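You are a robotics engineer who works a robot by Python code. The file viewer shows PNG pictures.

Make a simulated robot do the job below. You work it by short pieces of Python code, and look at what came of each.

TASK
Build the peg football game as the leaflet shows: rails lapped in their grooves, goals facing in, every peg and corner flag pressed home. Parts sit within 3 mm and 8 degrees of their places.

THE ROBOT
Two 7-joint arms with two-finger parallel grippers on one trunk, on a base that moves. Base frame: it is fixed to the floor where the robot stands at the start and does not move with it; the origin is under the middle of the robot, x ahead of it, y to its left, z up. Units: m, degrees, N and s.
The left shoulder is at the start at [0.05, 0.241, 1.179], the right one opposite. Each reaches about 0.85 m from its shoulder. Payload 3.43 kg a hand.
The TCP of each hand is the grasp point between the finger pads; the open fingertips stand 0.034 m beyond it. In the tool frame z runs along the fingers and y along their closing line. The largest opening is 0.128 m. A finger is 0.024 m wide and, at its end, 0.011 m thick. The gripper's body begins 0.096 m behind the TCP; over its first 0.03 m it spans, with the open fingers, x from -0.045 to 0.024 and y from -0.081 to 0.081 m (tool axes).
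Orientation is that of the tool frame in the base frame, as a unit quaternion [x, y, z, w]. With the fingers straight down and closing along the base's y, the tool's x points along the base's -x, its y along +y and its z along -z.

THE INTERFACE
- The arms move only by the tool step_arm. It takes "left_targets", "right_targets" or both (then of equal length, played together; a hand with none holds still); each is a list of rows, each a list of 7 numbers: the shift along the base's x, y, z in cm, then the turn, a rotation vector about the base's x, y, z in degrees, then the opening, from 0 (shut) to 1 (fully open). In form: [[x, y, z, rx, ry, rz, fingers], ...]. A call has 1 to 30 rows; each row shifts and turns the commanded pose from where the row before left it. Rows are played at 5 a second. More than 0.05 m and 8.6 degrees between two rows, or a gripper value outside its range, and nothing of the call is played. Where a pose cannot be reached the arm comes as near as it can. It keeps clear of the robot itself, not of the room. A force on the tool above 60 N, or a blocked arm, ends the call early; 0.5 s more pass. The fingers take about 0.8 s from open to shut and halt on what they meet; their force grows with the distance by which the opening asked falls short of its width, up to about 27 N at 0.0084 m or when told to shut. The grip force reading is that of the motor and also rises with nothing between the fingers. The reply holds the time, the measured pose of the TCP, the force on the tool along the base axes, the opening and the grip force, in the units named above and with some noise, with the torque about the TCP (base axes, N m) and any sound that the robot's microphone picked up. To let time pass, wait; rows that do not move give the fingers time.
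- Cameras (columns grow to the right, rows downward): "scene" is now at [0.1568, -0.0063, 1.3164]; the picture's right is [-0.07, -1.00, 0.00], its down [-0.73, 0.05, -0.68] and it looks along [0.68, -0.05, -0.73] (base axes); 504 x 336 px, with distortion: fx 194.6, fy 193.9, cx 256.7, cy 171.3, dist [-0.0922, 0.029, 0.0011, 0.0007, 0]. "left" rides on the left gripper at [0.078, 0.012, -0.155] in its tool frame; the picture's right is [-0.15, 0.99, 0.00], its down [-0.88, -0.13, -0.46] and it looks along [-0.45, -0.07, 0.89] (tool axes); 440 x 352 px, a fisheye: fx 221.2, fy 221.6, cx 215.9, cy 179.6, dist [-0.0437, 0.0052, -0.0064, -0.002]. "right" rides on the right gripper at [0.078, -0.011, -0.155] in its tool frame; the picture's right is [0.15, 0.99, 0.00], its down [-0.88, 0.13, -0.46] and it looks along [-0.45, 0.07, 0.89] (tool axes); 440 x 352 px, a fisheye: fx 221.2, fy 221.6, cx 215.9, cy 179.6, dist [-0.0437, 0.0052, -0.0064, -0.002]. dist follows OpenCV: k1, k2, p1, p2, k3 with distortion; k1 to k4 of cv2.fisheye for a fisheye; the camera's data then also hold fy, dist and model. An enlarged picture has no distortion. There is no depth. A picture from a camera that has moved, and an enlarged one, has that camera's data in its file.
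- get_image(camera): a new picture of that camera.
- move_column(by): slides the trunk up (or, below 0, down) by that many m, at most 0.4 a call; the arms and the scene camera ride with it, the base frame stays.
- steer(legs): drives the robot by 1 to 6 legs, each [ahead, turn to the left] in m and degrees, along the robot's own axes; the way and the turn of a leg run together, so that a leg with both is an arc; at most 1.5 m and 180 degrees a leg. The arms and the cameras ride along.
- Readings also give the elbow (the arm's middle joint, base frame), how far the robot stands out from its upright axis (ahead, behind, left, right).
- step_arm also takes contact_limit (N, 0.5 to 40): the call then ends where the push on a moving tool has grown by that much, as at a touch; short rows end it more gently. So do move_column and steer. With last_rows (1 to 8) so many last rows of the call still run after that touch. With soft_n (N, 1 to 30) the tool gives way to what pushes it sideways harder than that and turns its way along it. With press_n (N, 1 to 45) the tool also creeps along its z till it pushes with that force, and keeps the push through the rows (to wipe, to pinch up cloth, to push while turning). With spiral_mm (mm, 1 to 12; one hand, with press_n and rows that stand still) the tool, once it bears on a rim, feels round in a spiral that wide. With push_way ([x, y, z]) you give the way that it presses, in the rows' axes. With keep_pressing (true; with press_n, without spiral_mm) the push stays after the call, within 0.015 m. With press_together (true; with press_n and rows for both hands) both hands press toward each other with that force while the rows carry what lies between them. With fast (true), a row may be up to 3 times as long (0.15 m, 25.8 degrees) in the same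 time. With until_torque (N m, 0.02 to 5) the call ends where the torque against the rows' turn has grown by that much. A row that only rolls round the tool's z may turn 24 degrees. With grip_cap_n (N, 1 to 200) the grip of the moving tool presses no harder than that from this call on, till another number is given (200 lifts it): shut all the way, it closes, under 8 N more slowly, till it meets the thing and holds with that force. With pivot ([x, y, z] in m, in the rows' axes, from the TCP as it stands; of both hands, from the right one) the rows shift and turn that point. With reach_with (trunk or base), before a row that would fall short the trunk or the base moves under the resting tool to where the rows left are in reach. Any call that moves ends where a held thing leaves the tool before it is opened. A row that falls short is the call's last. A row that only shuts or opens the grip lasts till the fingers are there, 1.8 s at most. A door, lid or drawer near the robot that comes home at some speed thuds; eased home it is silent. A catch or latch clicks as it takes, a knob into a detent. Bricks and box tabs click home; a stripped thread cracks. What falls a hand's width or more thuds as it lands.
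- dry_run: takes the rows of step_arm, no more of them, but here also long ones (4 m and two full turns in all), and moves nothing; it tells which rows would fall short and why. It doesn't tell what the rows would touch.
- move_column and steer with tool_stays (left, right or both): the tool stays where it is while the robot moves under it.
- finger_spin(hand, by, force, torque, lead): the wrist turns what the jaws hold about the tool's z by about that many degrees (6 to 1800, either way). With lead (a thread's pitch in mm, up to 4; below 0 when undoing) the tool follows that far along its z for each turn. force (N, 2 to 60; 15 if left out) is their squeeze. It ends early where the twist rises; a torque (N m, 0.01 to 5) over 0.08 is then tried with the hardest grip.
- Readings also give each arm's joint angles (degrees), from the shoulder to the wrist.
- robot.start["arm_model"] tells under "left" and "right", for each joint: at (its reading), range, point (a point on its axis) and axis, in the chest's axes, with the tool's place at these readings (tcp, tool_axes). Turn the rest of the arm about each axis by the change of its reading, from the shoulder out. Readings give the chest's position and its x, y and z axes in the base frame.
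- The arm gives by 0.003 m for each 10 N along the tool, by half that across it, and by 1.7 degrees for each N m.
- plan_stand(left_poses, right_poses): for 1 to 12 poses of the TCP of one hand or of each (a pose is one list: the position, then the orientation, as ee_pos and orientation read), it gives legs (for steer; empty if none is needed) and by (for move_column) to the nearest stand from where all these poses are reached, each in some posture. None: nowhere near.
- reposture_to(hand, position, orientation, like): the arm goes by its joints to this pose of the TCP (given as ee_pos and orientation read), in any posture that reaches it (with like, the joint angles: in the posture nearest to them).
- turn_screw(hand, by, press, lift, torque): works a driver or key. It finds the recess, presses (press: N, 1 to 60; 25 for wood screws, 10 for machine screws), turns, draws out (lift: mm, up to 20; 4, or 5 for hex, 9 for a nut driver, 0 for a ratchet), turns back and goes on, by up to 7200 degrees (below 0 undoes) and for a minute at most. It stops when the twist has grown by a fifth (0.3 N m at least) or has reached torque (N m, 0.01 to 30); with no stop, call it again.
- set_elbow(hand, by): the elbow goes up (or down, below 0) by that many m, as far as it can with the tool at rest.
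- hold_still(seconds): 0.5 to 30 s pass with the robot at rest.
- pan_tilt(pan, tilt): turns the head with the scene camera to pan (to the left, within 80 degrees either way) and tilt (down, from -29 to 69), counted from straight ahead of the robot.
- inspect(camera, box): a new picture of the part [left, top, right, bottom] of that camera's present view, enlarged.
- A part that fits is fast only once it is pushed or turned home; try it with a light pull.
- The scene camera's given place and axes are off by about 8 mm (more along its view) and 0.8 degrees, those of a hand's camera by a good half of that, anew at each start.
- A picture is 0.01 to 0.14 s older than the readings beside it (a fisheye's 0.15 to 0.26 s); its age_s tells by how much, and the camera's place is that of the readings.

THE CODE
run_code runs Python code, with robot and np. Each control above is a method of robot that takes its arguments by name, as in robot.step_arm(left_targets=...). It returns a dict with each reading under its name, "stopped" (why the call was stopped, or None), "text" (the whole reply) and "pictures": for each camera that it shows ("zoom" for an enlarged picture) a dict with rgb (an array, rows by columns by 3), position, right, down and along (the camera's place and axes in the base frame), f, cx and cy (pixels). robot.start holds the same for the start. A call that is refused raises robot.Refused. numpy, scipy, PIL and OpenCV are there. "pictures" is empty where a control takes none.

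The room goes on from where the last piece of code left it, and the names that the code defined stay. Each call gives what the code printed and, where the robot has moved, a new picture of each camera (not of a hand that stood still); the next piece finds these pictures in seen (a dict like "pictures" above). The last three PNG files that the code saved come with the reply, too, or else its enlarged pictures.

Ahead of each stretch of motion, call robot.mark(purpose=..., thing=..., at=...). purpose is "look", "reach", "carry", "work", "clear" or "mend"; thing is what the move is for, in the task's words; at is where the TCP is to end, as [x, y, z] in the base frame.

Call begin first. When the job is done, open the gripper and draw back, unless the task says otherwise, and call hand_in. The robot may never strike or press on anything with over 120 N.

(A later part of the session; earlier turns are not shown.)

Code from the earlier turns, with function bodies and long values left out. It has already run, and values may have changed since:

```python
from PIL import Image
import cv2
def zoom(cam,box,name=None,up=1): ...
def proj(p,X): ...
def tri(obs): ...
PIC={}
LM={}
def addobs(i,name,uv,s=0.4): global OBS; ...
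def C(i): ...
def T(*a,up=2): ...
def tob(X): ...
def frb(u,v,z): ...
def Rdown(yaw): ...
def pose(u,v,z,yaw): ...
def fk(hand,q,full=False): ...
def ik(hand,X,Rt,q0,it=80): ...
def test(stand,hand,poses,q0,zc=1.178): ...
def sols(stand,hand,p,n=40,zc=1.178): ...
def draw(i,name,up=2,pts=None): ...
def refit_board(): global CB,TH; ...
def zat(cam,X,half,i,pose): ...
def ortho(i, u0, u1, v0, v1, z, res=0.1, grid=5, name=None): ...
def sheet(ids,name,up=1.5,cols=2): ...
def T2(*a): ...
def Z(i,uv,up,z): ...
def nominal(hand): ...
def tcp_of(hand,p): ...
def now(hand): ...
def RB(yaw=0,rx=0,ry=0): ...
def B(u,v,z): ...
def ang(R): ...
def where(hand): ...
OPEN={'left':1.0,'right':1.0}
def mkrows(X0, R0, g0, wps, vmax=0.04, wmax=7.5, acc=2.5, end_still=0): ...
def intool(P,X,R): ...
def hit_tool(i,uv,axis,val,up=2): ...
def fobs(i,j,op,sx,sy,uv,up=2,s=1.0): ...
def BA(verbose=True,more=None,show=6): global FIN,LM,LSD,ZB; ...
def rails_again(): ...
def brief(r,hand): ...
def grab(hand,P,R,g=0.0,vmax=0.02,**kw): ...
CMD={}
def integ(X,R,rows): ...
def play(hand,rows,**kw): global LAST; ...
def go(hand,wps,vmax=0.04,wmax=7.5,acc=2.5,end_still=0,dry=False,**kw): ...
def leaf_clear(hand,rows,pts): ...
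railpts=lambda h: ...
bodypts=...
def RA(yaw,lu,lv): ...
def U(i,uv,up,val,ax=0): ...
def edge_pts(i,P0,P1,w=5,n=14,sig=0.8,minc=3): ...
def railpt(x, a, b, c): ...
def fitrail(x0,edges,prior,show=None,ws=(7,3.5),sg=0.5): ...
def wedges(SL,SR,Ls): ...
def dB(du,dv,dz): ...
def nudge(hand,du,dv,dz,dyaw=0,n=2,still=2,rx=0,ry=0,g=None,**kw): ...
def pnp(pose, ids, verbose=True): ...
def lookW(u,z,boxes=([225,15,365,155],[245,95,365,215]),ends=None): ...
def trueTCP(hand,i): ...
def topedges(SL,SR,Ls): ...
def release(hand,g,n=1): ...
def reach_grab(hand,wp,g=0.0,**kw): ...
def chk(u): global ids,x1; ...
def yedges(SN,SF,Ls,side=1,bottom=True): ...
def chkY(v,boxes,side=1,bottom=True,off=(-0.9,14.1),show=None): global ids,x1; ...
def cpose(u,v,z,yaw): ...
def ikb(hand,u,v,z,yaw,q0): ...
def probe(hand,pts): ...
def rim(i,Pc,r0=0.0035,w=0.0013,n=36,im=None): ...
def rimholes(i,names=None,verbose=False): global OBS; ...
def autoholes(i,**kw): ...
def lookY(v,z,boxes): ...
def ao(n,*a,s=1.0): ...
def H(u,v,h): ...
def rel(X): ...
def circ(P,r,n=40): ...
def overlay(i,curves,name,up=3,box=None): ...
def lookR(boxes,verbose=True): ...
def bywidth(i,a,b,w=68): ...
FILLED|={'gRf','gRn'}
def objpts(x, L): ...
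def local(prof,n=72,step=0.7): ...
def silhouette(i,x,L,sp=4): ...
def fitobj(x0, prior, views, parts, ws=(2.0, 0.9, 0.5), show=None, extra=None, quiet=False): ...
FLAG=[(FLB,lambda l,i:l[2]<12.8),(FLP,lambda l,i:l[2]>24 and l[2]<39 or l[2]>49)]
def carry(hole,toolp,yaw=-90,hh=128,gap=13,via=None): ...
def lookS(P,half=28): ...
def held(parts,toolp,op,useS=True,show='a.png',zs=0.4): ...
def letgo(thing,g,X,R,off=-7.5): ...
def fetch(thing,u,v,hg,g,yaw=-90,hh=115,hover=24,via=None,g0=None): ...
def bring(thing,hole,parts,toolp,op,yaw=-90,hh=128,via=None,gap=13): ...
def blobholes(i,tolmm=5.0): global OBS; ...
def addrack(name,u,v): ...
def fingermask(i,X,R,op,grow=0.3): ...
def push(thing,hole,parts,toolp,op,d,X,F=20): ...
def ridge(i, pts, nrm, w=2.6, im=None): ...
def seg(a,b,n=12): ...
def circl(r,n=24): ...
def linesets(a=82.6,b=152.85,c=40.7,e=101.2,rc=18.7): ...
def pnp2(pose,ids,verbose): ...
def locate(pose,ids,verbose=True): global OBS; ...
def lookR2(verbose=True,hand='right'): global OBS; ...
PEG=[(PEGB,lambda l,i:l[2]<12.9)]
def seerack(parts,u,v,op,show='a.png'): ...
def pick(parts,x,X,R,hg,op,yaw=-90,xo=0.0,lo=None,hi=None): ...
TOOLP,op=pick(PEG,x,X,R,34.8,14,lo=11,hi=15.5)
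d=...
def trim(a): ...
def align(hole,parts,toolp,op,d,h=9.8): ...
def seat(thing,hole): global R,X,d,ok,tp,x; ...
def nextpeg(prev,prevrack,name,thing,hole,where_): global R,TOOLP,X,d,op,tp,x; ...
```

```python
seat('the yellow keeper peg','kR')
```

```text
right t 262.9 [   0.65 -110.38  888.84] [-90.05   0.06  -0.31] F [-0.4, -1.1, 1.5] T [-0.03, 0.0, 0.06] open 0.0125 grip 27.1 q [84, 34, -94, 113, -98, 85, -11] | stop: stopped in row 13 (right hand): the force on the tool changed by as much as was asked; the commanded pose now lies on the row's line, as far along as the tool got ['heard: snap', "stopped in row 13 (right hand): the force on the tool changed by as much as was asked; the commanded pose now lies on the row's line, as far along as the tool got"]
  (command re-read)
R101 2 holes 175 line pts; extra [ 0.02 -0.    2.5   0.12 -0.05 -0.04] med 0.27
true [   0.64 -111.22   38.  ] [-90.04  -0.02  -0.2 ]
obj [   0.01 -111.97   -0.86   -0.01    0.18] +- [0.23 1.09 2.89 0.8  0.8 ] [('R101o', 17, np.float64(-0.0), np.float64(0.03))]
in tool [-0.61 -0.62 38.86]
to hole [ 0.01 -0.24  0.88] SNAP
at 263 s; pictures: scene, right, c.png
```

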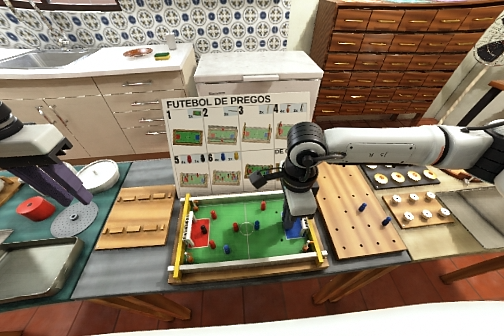

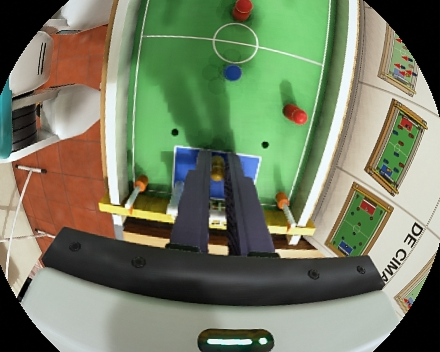

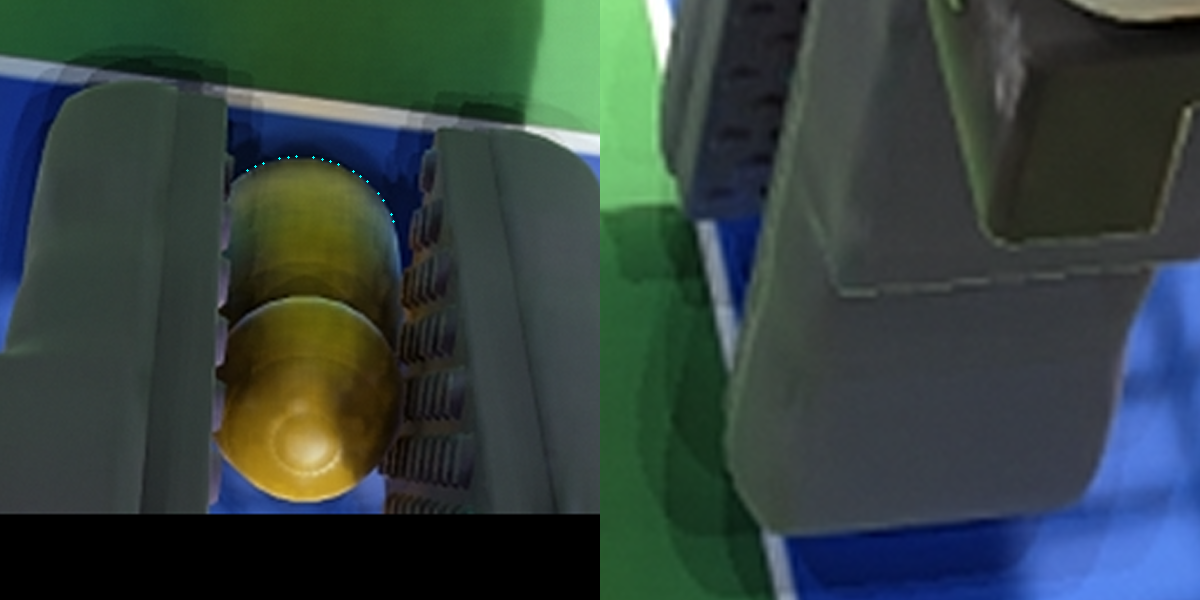

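```python
nextpeg('yellow keeper peg','yellow','blueD','third blue peg','b3','to the far hole beside the blue goal area')
```

```text
right t 263.7 [   0.48 -110.37  888.84] [-90.05   0.03  -0.31] F [0.4, -0.4, -0.1] T [0.03, -0.03, -0.01] open 0.0233 grip 0.1 q [84, 34, -94, 113, -98, 85, -11] | stop: None []
  meas-cmd [-0.16  0.   -0.  ] [ 0.   -0.03  0.  ]
right t 266.4 [  24.24 -340.02  905.6 ] [-89.88   0.25  -0.04] F [0.0, 0.1, -0.3] T [0.01, -0.04, 0.04] open 0.0299 grip 0.0 q [83, 68, -90, 111, -95, 85, -49] | stop: None []
  meas-cmd [0.44 0.48 0.34] [ 0.12  0.25 -0.04]
R102 14 holes 0 line pts; extra [-0.83  0.43  1.51  0.03 -0.12 -0.03] med 0.52
true [  23.2  -341.17   55.94] [-89.91   0.12  -0.02]
obj [  23.9  -341.65   -4.6    -0.     -0.02] +- [0.09 0.16 0.26 0.2  0.21] [('R102o', 37, np.float64(-0.03), np.float64(0.08)), ('S102z', 34, np.float64(0.06), np.float64(0.09))]
in tool [-0.46  0.58 60.54]
right t 268.0 [  25.11 -339.88  887.12] [-89.93   0.11  -0.  ] F [0.0, 0.5, -0.2] T [0.02, -0.02, -0.02] open 0.0124 grip 26.9 q [83, 68, -93, 110, -96, 82, -49] | stop: None []
  meas-cmd [0.66 1.77 2.87] [ 0.07  0.11 -0.  ]
R103 14 holes 0 line pts; extra [-0.4  -0.06  1.69  0.    0.   -0.03] med 0.46
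true [  24.83 -340.64   37.13] [-89.91   0.1   -0.  ]
obj [  24.16 -341.4    -4.18   -0.11   -0.07] +- [0.17 0.16 0.29 0.69 0.63] [('R103o', 17, np.float64(-0.1), np.float64(0.1)), ('S103z', 16, np.float64(0.07), np.float64(0.07))]
in tool [-0.75 -0.75 41.32]
right t 271.1 [ 43.88 -86.79 902.2 ] [-90.42  -0.25   0.04] F [0.7, -0.2, -0.4] T [0.03, 0.0, -0.01] open 0.0122 grip 27.0 q [84, 27, -92, 102, -96, 86, -16] | stop: None []
  meas-cmd [1.26 0.61 0.93] [-0.42 -0.25  0.04]
R104 1 holes 151 line pts; extra [-1.52  0.09  1.32  0.03 -0.    0.07] med 0.29
true [ 42.45 -87.6   52.58] [-90.49  -0.23   0.07]
obj [ 41.45 -88.22  11.07   0.2   -0.04] +- [0.19 0.71 1.91 0.8  0.8 ] [('R104o', 17, np.float64(-0.02), np.float64(0.09))]
in tool [-0.68 -0.82 41.5 ]
to hole [  0.62   0.07 -11.07]
hblueD [  24.   -341.66   -4.3 ] 3.7 1.0
at 271 s; pictures: scene, right, b.png, a.png
```

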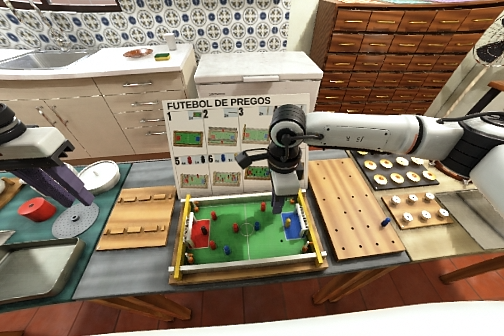

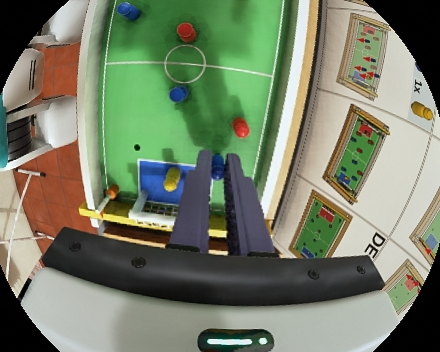

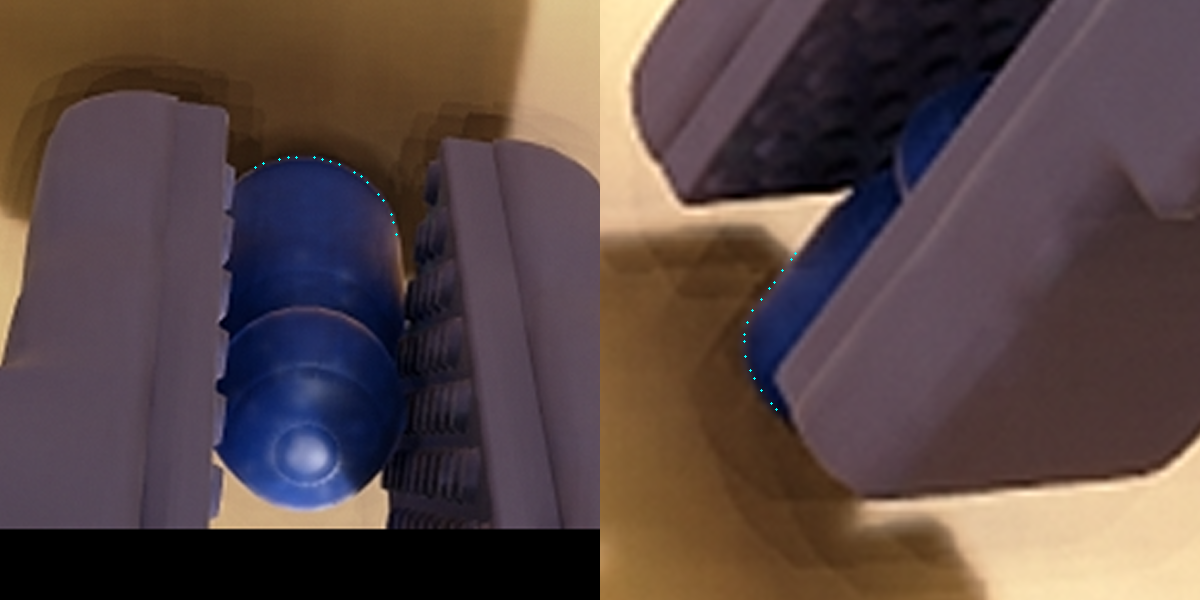

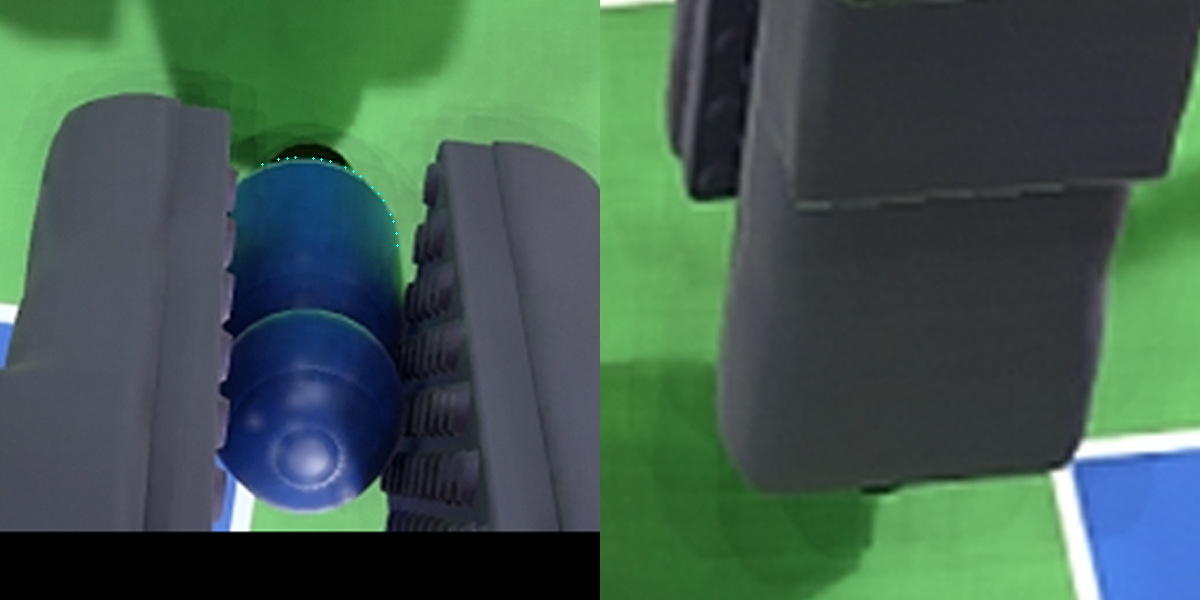

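```python
seat('the third blue peg','b3')
```

```text
right t 274.2 [ 43.32 -88.01 890.69] [-90.33  -0.14   0.21] F [-1.4, 1.9, 3.1] T [0.05, 0.04, 0.0] open 0.0122 grip 27.6 q [83, 27, -93, 102, -97, 85, -16] | stop: stopped in row 12 (right hand): the force on the tool changed by as much as was asked; the commanded pose now lies on the row's line, as far along as the tool got ['heard: snap', "stopped in row 12 (right hand): the force on the tool changed by as much as was asked; the commanded pose now lies on the row's line, as far along as the tool got"]
  (command re-read)
R105 2 holes 143 line pts; extra [ 0.11 -1.33  0.82 -0.03 -0.14  0.01] med 0.24
true [ 42.9  -87.34  40.95] [-90.41  -0.25   0.16]
obj [ 42.2  -88.    -0.25   0.24  -0.15] +- [0.19 0.87 2.37 0.8  0.8 ] [('R105o', 18, np.float64(0.01), np.float64(0.03))]
in tool [-0.78 -0.52 41.2 ]
to hole [-0.13 -0.15  0.25] SNAP
at 274 s; pictures: scene, right, c.png
```

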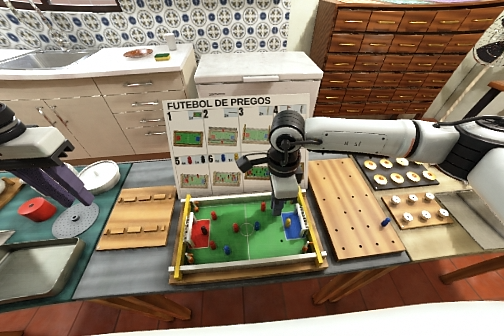

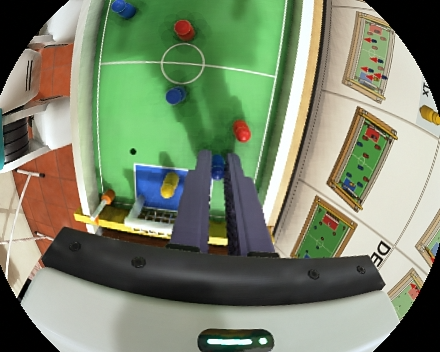

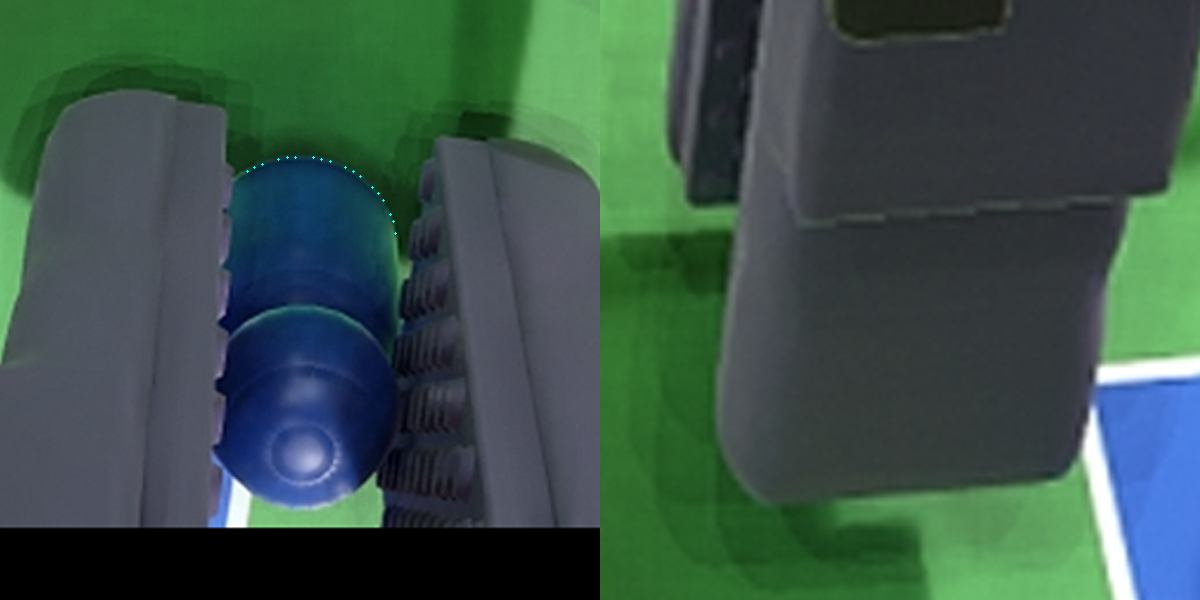

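```python
nextpeg('third blue peg','blueD','blueC','fourth blue peg','b4','to the near hole beside the blue goal area')
```

```text
right t 275.0 [ 41.46 -87.94 889.13] [-90.42  -0.25  -0.34] F [-0.2, -0.6, 0.2] T [0.01, -0.02, 0.01] open 0.0233 grip 0.1 q [83, 27, -93, 102, -97, 86, -16] | stop: None []
  meas-cmd [-1.86  0.06 -1.57] [-0.09 -0.11 -0.55]
right t 278.0 [ -27.88 -388.49  906.82] [-90.31  -0.25  -0.27] F [0.6, 0.0, -0.1] T [-0.01, -0.04, -0.01] open 0.0291 grip 0.2 q [80, 81, -87, 118, -95, 85, -55] | stop: None []
  meas-cmd [0.42 0.01 1.56] [-0.31 -0.25 -0.27]
R106 21 holes 0 line pts; extra [-0.6  -0.61  2.24  0.04 -0.04  0.03] med 0.41
true [ -28.55 -388.98   56.05] [-90.36  -0.28  -0.23]
obj [ -28.16 -389.78   -4.55   -0.01   -0.01] +- [0.09 0.18 0.27 0.2  0.2 ] [('R106o', 37, np.float64(-0.07), np.float64(0.11)), ('S106z', 43, np.float64(0.01), np.float64(0.09))]
in tool [-0.55  0.69 60.6 ]
right t 279.6 [ -27.3  -389.73  886.29] [-89.93   0.28   0.2 ] F [-0.1, -0.3, 0.4] T [-0.02, 0.02, -0.01] open 0.0123 grip 27.4 q [77, 81, -88, 117, -96, 81, -56] | stop: None []
  meas-cmd [0.31 0.05 2.04] [0.07 0.28 0.2 ]
R107 19 holes 0 line pts; extra [-0.44 -0.09  1.5   0.01  0.04 -0.07] med 0.45
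true [ -27.52 -390.35   36.45] [-89.85   0.28   0.2 ]
obj [ -28.17 -389.44   -3.84   -0.09   -0.1 ] +- [0.17 0.16 0.3  0.66 0.67] [('R107o', 18, np.float64(-0.05), np.float64(0.05)), ('S107z', 16, np.float64(0.15), np.float64(0.15))]
in tool [ 0.77 -0.85 40.29]
right t 282.9 [-42.47 -89.66 898.14] [-89.86  -0.28  -0.36] F [-0.5, 0.3, 0.0] T [0.01, 0.0, -0.03] open 0.0123 grip 26.5 q [84, 31, -93, 121, -97, 87, -2] | stop: None []
  meas-cmd [-0.93 -0.75 -2.11] [ 0.14 -0.28 -0.36]
R108 0 holes 153 line pts; extra [-0.78 -0.25 -0.34  0.1   0.09  0.12] med 0.36
true [-43.06 -89.09  49.73] [-89.92  -0.16  -0.24]
obj [-44.18 -88.42   9.01   0.18   0.27] +- [0.21 0.79 2.16 0.8  0.8 ] [('R108o', 18, np.float64(0.01), np.float64(0.06))]
in tool [ 0.83 -1.   40.71]
to hole [ 2.09  0.28 -9.02]
hblueC [ -28.15 -389.85   -4.3 ] 3.7 1.0
at 283 s; pictures: scene, right, b.png, a.png
```

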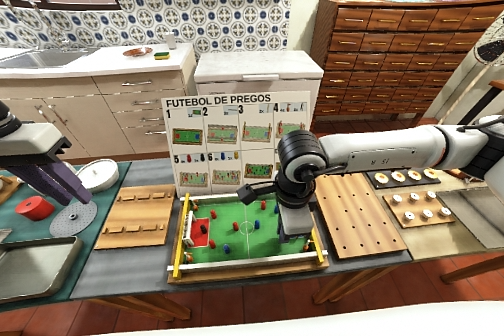

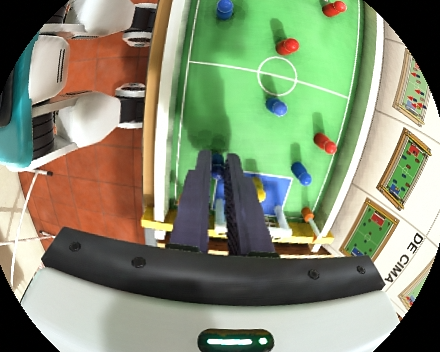

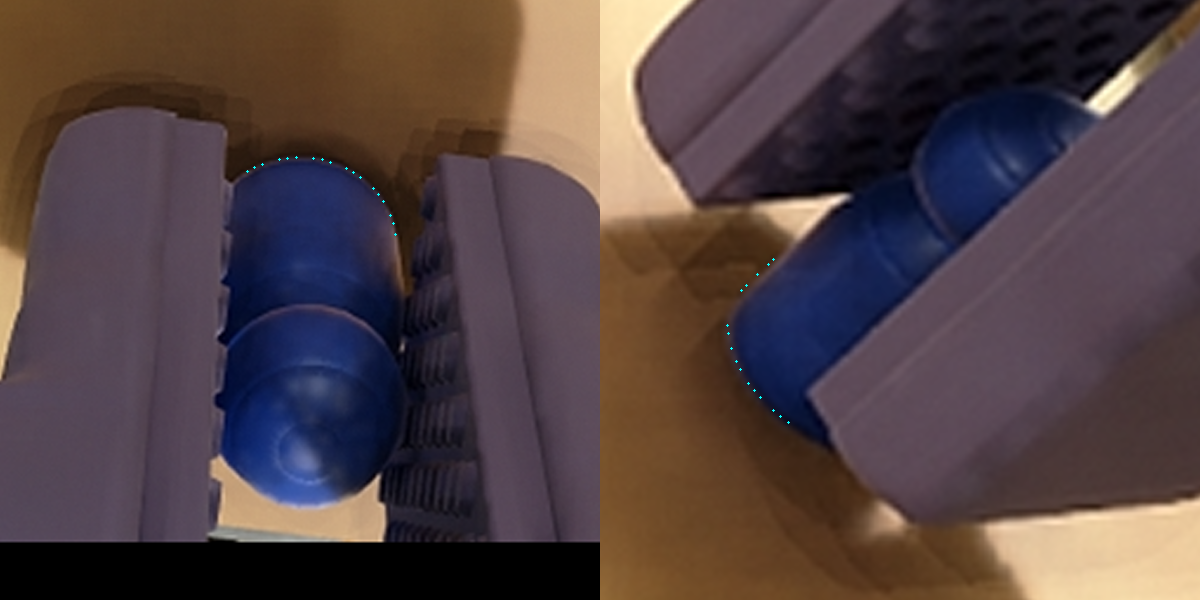

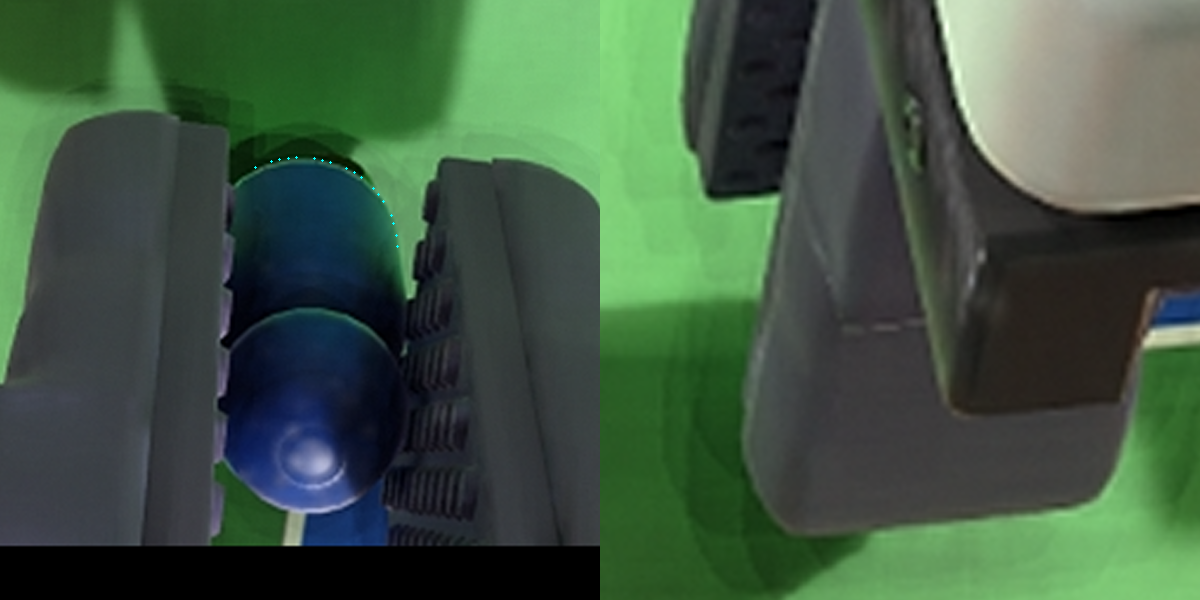

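```python
r=nudge('right',trim(d[0]),trim(d[1]),0.7,n=1,still=2); assert not r['stopped']
x,X,R,tp,i,s=held(PEG,TOOLP,op,zs=0.3); d=(rel(LM['b4'])-x[:3]).round(2); print('to hole',d)
if np.hypot(d[0],d[1])<=1.15: seat('the fourth blue peg','b4')
```

```text
right t 283.6 [-41.44 -88.57 898.96] [-89.9   -0.32  -0.24] F [0.0, 0.4, -0.3] T [0.0, -0.01, 0.0] open 0.0123 grip 27.5 q [85, 31, -93, 120, -97, 88, -2] | stop: None []
  meas-cmd [-1.39  0.17 -1.98] [ 0.1  -0.32 -0.24]
R109 0 holes 150 line pts; extra [-1.24  0.41  0.25  0.    0.13  0.05] med 0.35
true [-42.21 -89.17  50.48] [-89.89  -0.18  -0.22]
obj [-43.39 -88.38  10.17   0.18   0.25] +- [0.12 0.25 0.6  0.8  0.8 ] [('R109o', 17, np.float64(0.01), np.float64(0.07))]
in tool [ 0.95 -1.05 40.31]
to hole [  1.3    0.24 -10.18]
at 284 s; pictures: scene, a.png
```

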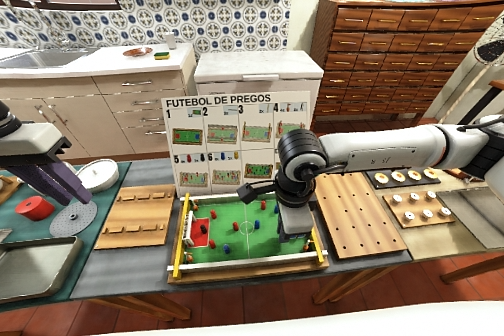

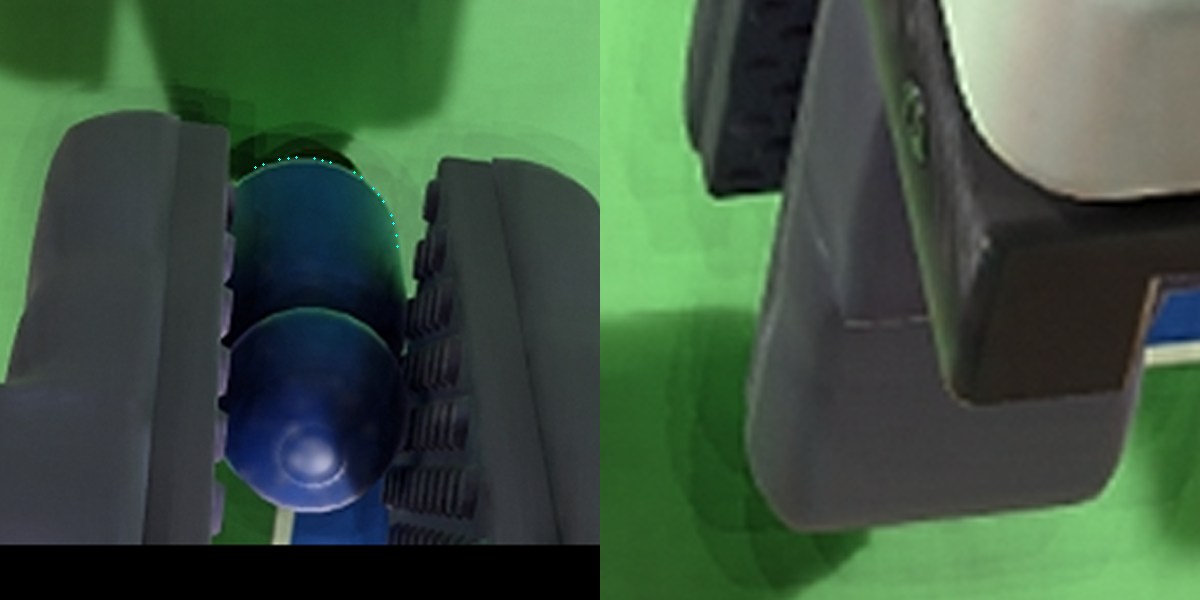

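```python
x,X,R,d,ok=push('the fourth blue peg','b4',PEG,TOOLP,op,d*[1.0,0.8,1],X,F=20); print(ok)
```

```text
right t 286.0 [-38.97 -87.15 897.61] [-89.9    0.2   -0.27] F [0.5, 0.3, 2.1] T [-0.01, -0.04, 0.0] open 0.0123 grip 27.3 q [84, 31, -93, 120, -97, 87, -2] | stop: stopped in row 9 (right hand): the force on the tool changed by as much as was asked; the commanded pose now lies on the row's line, as far along as the tool got ["stopped in row 9 (right hand): the force on the tool changed by as much as was asked; the commanded pose now lies on the row's line, as far along as the tool got"]
  (command re-read)
R110 0 holes 141 line pts; extra [ 0.22  0.13  1.26  0.13  0.18 -0.02] med 0.34
true [-38.17 -87.37  47.91] [-89.81   0.33  -0.11]
obj [-38.83 -87.31   7.57  -0.35   0.13] +- [0.26 1.   2.72 0.8  0.8 ] [('R110o', 17, np.float64(0.01), np.float64(0.05))]
in tool [ 0.15 -0.88 40.34]
to hole [-3.26 -0.83 -7.58] no snap
False
at 286 s; pictures: scene, c.png
```

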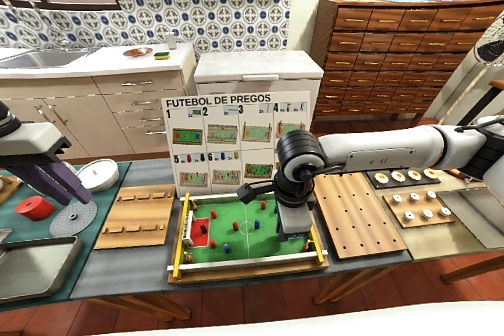

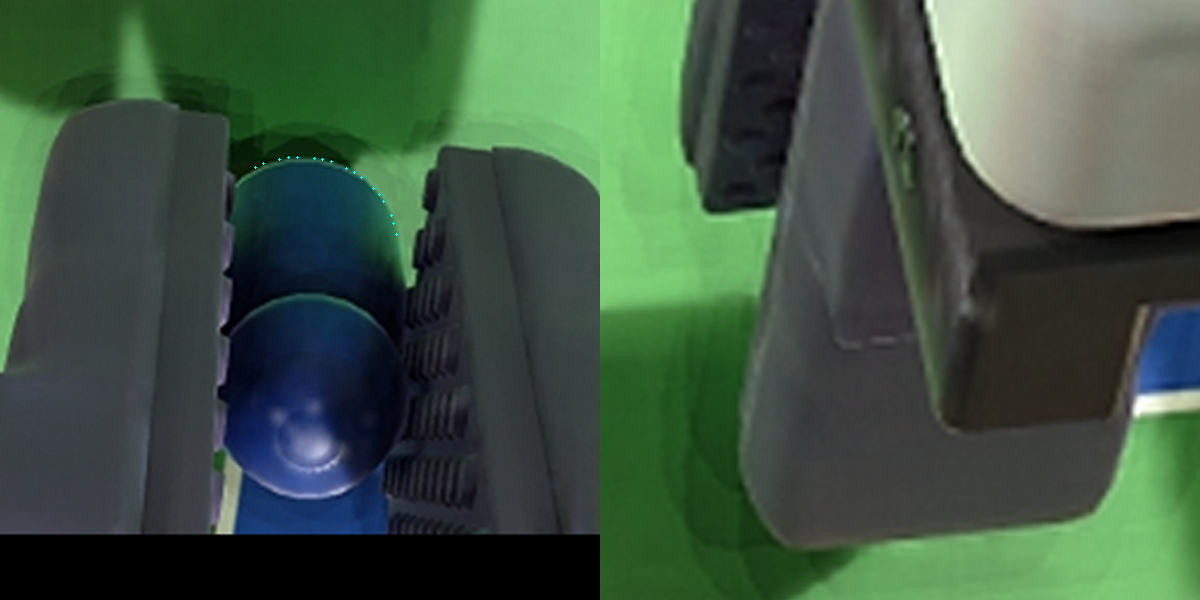

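```python
print(PEG, TOOLP, op)
print(rel(CMD['right'][0]), rel(X))
```

```text
[(array([[ 6.4   ,  0.    ,  0.    ],
       [ 6.3756,  0.5578,  0.    ],
       [ 6.3028,  1.1113,  0.    ],
       ...,
       [ 5.1194, -1.3717, 20.5   ],
       [ 5.2195, -0.9203, 20.5   ],
       [ 5.2798, -0.4619, 20.5   ]], shape=(2088, 3)), <function <lambda> at 0x7fed0db53740>)] [ 0.77 -0.55 40.29] 12.3
[-38.97 -87.15  49.15] [-38.17 -87.37  47.91]
at 286 s; pictures: none, as the robot has not moved
```

```python
print([k for k in PIC if k.startswith('R109') or k.startswith('R110') or k.startswith('R107')])
def sph(h,r):
    t=np.radians(np.arange(0,360,5)); L=[]
    for ph in np.radians(np.arange(-60,61,4)):
        L.append(np.c_[r*np.cos(ph)*np.cos(t),r*np.cos(ph)*np.sin(t),np.full(len(t),h+r*np.sin(ph))])
    return np.vstack(L)
ims=[]
for k,xx in (('R109o',[-43.39,-88.38,10.17,0.18,0.25]),('R110o',[-38.83,-87.31,7.57,-0.35,0.13])):
    q=C(k); im=PIC[k][1]['rgb'].copy(); print(im.shape,q['f'])
    up=2; im=cv2.resize(im,None,fx=up,fy=up,interpolation=cv2.INTER_CUBIC); im=np.clip(im.astype(float)*1.6,0,255).astype(np.uint8)
    for L,col in ((PEG[0][0],(0,255,255)),(sph(27,6),(255,255,0))):
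        Ls,uv,n=silhouette(k,np.array(xx),L,4)
        for p in uv: cv2.circle(im,(int((p[0]+.5)*up),int((p[1]+.5)*up)),1,col,-1)
    c=proj(q,objpts(np.array(xx),np.array([[0,0,14.]])))[0]*up
    ims.append(cv2.warpAffine(im,np.array([[1,0,300-c[0]],[0,1,300-c[1]]]),(600,600)))
Image.fromarray(np.hstack(ims)).save('a.png')
```

```text
['R107o', 'R109o', 'R110o']
(440, 440, 3) 1247.0
(440, 440, 3) 1247.0
at 286 s; pictures: a.png
```

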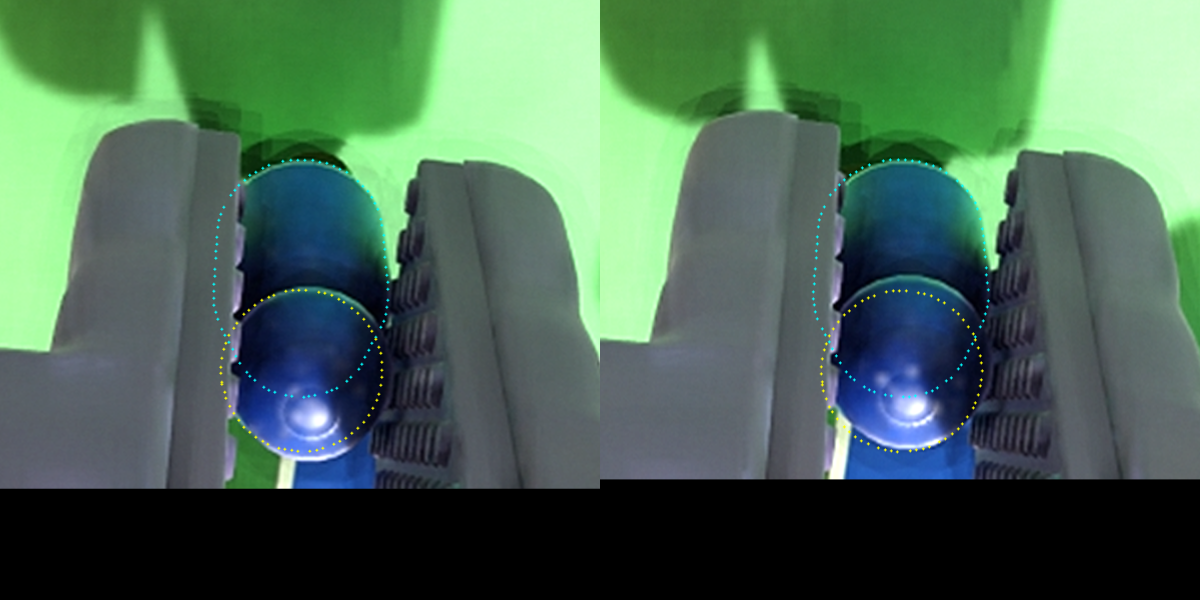

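```python
FILLED.discard('b4')
robot.mark(purpose='mend',thing='line the fourth blue peg up with its hole again',at=list(X+dB(-3,-0.5,2.5)))
g=OPEN['right']
rows=[[*map(float,dB(0,0,2.5)*100),0,0,0,g],[*map(float,dB(-2.3,-0.4,1.5)*100),0,0,0,g],[*map(float,dB(0,0,-1.5)*100),0,0,0,g]]+[[0,0,0,0,0,0,g]]*2
r=play('right',rows); assert not r['stopped']
TOOLP=np.array([0.15,-0.75,40.3])
x,X,R,tp,i,s=held(PEG,TOOLP,op,zs=0.3); d=(rel(LM['b4'])-x[:3]).round(2); print('to hole',d)
```

```text
right t 287.0 [-41.41 -88.12 899.69] [-89.88   0.11  -0.2 ] F [-0.5, 0.7, -0.1] T [0.02, -0.01, -0.02] open 0.0123 grip 27.3 q [84, 31, -93, 121, -97, 88, -2] | stop: None []
  meas-cmd [-0.14 -0.57 -0.41] [ 0.02 -0.09  0.07]
R111 0 holes 148 line pts; extra [-0.39 -0.    1.03 -0.    0.12  0.01] med 0.36
true [-41.36 -88.59  50.33] [-89.83   0.22  -0.18]
obj [-42.12 -88.56  10.02  -0.26   0.2 ] +- [0.13 0.24 0.59 0.81 0.8 ] [('R111o', 17, np.float64(0.0), np.float64(0.06))]
in tool [ 0.16 -0.91 40.31]
to hole [  0.03   0.42 -10.03]
at 287 s; pictures: scene, a.png
```

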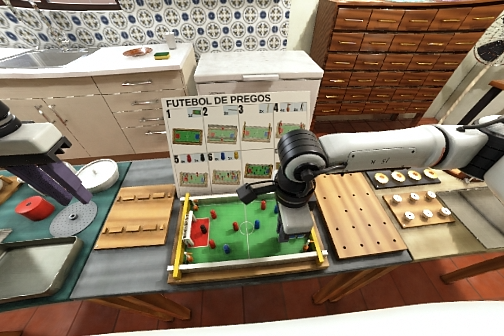

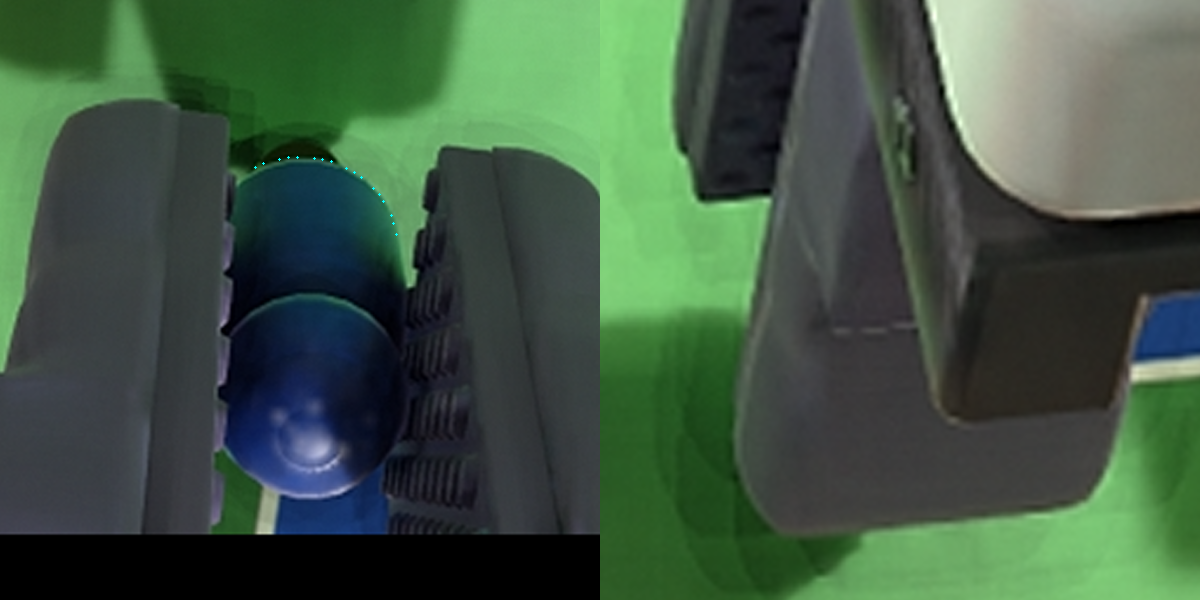

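```python
x,X,R,d,ok=push('the fourth blue peg','b4',PEG,TOOLP,op,np.array([0.0,0.5,d[2]]),X,F=20); print(ok)
```

```text
right t 289.8 [-40.96 -88.62 888.93] [-90.17  -0.26  -0.21] F [-2.7, -0.4, 0.6] T [0.03, 0.09, 0.0] open 0.0123 grip 27.1 q [83, 31, -94, 120, -98, 87, -2] | stop: stopped in row 12 (right hand): the force on the tool changed by as much as was asked; the commanded pose now lies on the row's line, as far along as the tool got ['heard: snap', "stopped in row 12 (right hand): the force on the tool changed by as much as was asked; the commanded pose now lies on the row's line, as far along as the tool got"]
  (command re-read)
R112 0 holes 141 line pts; extra [-0.39 -1.18  1.58  0.06  0.07  0.05] med 0.31
true [-41.22 -88.16  38.45] [-90.18  -0.19  -0.13]
obj [-42.08 -87.96  -1.38   0.15   0.11] +- [0.2  0.95 2.57 0.81 0.8 ] [('R112o', 17, np.float64(-0.03), np.float64(0.04))]
in tool [ 0.29 -0.74 39.83]
to hole [-0.01 -0.18  1.37] SNAP
True
at 290 s; pictures: scene, right, c.png
```

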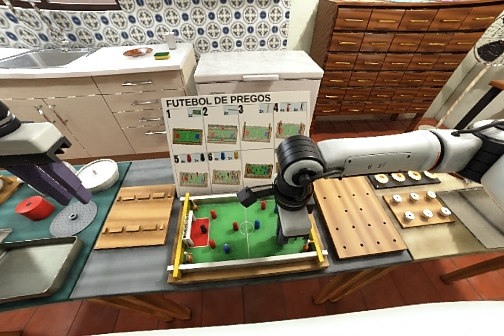

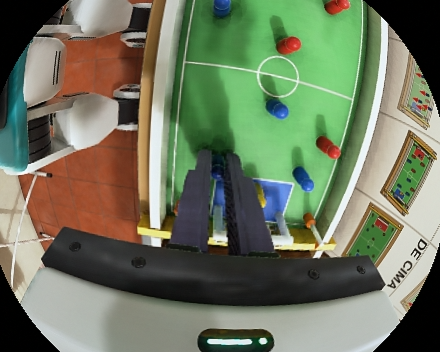

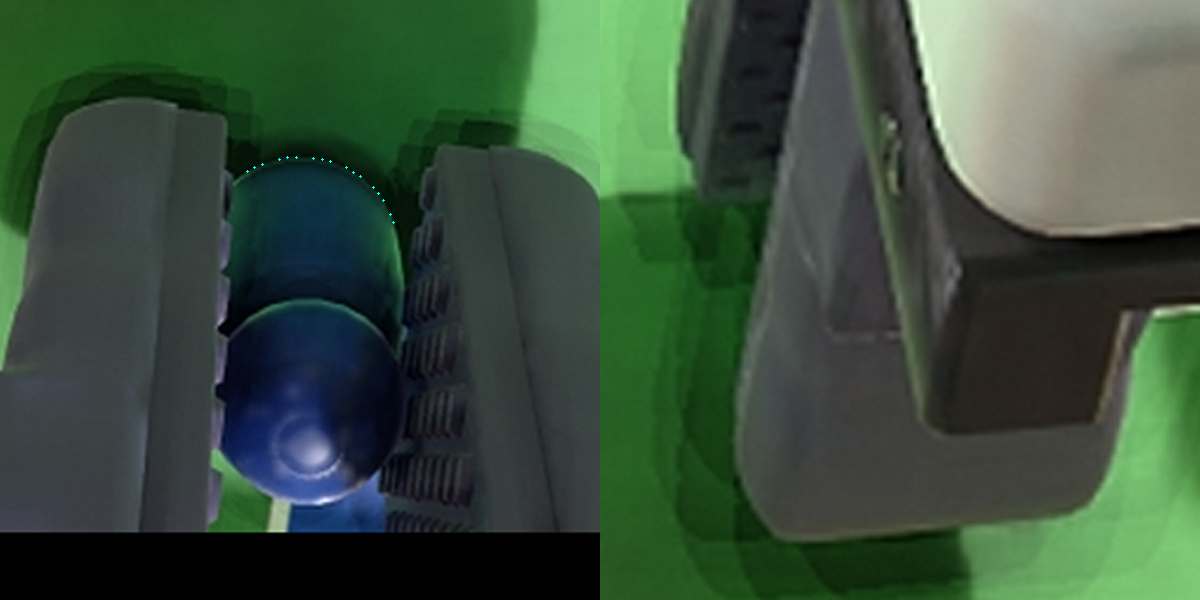

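```python
letgo('fourth blue peg',0.18,X,R,off=0)
Xc,Rc=CMD['right']; p=rel(Xc)
end=H(-30,-330,185)
robot.mark(purpose='clear',thing='the finished peg football game',at=list(end))
wp=[(H(p[0],p[1],p[2]+22),Rc,0.18,0.0,0.03),(H(p[0],p[1],130),Rc,0.18,0.03,0.035),(end,RB(-90),0.6,0,0.045)]
rows=mkrows(Xc,Rc,OPEN['right'],wp,wmax=8.2)
print(len(rows),leaf_clear('right',rows,bodypts)); t=robot.dry_run(right_targets=rows[:30])['text']; assert 'every row' in t,t
r=play('right',rows)
zoom('scene',[162,185,332,285],'a.png',2)
```

```text
right t 290.6 [-40.64 -88.77 889.03] [-90.21  -0.27  -0.21] F [-1.1, -0.6, 0.7] T [-0.01, 0.0, 0.04] open 0.0236 grip 0.2 q [83, 31, -94, 120, -98, 87, -2] | stop: None []
  meas-cmd [ 0.32 -0.15  0.1 ] [-0.04 -0.01  0.  ]
11 156.12616499224333
right t 293.6 [ -28.87 -330.4  1035.74] [-89.98  -0.14  -0.13] F [0.5, -0.3, -0.4] T [-0.02, 0.02, -0.03] open 0.0793 grip 0.2 q [96, 73, -79, 120, -79, 104, -43] | stop: None []
  meas-cmd [ 1.13 -0.4   2.29] [ 0.02 -0.14 -0.13]
at 294 s; pictures: scene, right, a.png
```

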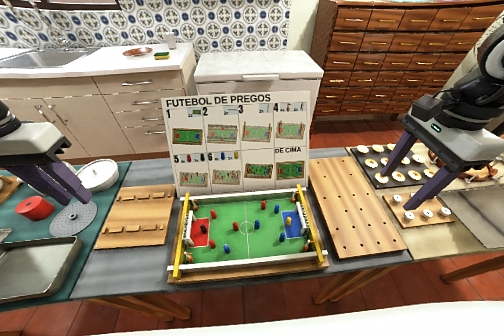

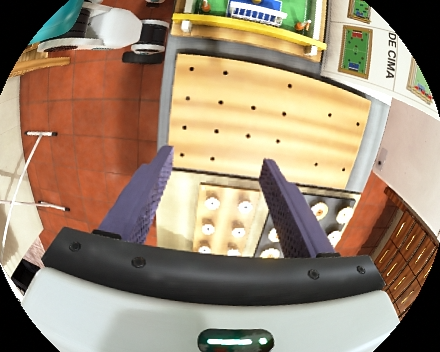

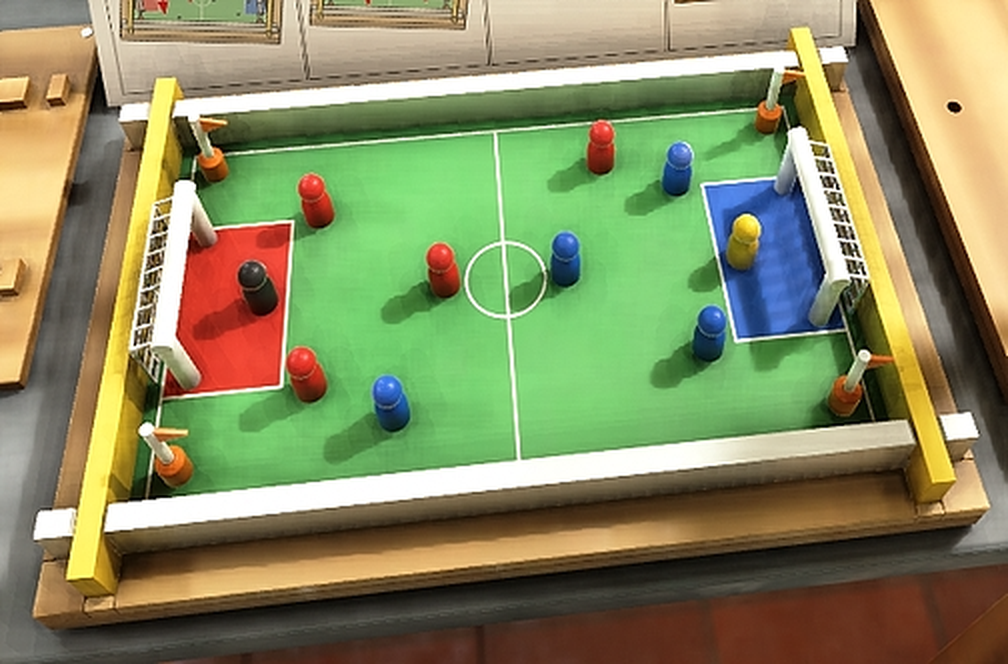

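```python
zoom('scene',[240,142,312,190],'b.png',2)
zoom('scene',[162,92,316,194],'c.png',2)
res={}
for k in ['kL','r1','r2','r3','r4','b1','b2','b3','b4','kR','cFL','cFR','cNL','cNR']:
    P=LM[k]; s=lookS(P+[0,0,.015]); x0=np.r_[rel(P),0,0]
    xx=fitobj(x0,np.array([0.15,3,3,4,4]),[(s,None)],PEG if k[0]!='c' else FLAG,quiet=True)
    res[k]=(s,xx); print(k,(xx-x0).round(2))
ims=[]
for k,(s,xx) in res.items():
    q=C(s); im=PIC[s][1]['rgb']; x0=np.r_[rel(LM[k]),0,0]; pm=q['f']/((LM[k]-q['position'])@q['along'])/1000; up=5.0/pm
    c=proj(q,objpts(x0,np.array([[0,0,18.]])))[0]; A=np.array([[up,0,110-up*c[0]],[0,up,140-up*c[1]]]); o=cv2.warpAffine(im,A,(220,280),flags=cv2.INTER_CUBIC)
    for L,keep in ((PEG+[(sph(27,6),None)]) if k[0]!='c' else FLAG):
        Ls,uv,n=silhouette(s,x0,L,4)
        for p in uv@A[:,:2].T+A[:,2]: cv2.circle(o,(int(round(p[0])),int(round(p[1]))),1,(0,255,255),-1)
    cv2.putText(o,k,(4,16),0,.55,(255,255,255),2); ims.append(o)
ims.append(np.zeros_like(ims[0]))
Image.fromarray(np.vstack([np.hstack(ims[j:j+5]) for j in (0,5,10)])).save('a.png')
```

```text
kL [ 0.01  0.18  0.28 -5.25 -2.31]
r1 [-0.   -0.06 -0.36 -0.52 -0.28]
r2 [-0.04  0.   -0.41 -1.38  0.07]
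r3 [ 0.    0.   -0.16  0.2   1.1 ]
r4 [ 0.01  0.04 -0.64  0.71 -0.81]
b1 [-0.02 -0.06 -0.21 -0.9   0.37]
b2 [ 0.01 -0.01 -0.65  1.49 -0.47]
b3 [ 0.02 -0.03 -0.72 -0.3  -0.52]
b4 [ 0.03  0.02 -0.82  3.33 -0.12]
kR [ 0.02  0.17 -0.49 -1.95  0.8 ]
cFL [-0.03 -0.13  0.53 -1.27 -0.5 ]
cFR [-0.04 -0.22  0.49 -0.93  0.58]
cNL [-5.67 -4.58 16.95 -1.4  -1.1 ]
cNR [-5.59  4.24 16.17 -1.17  1.22]
at 294 s; pictures: b.png, c.png, a.png
```

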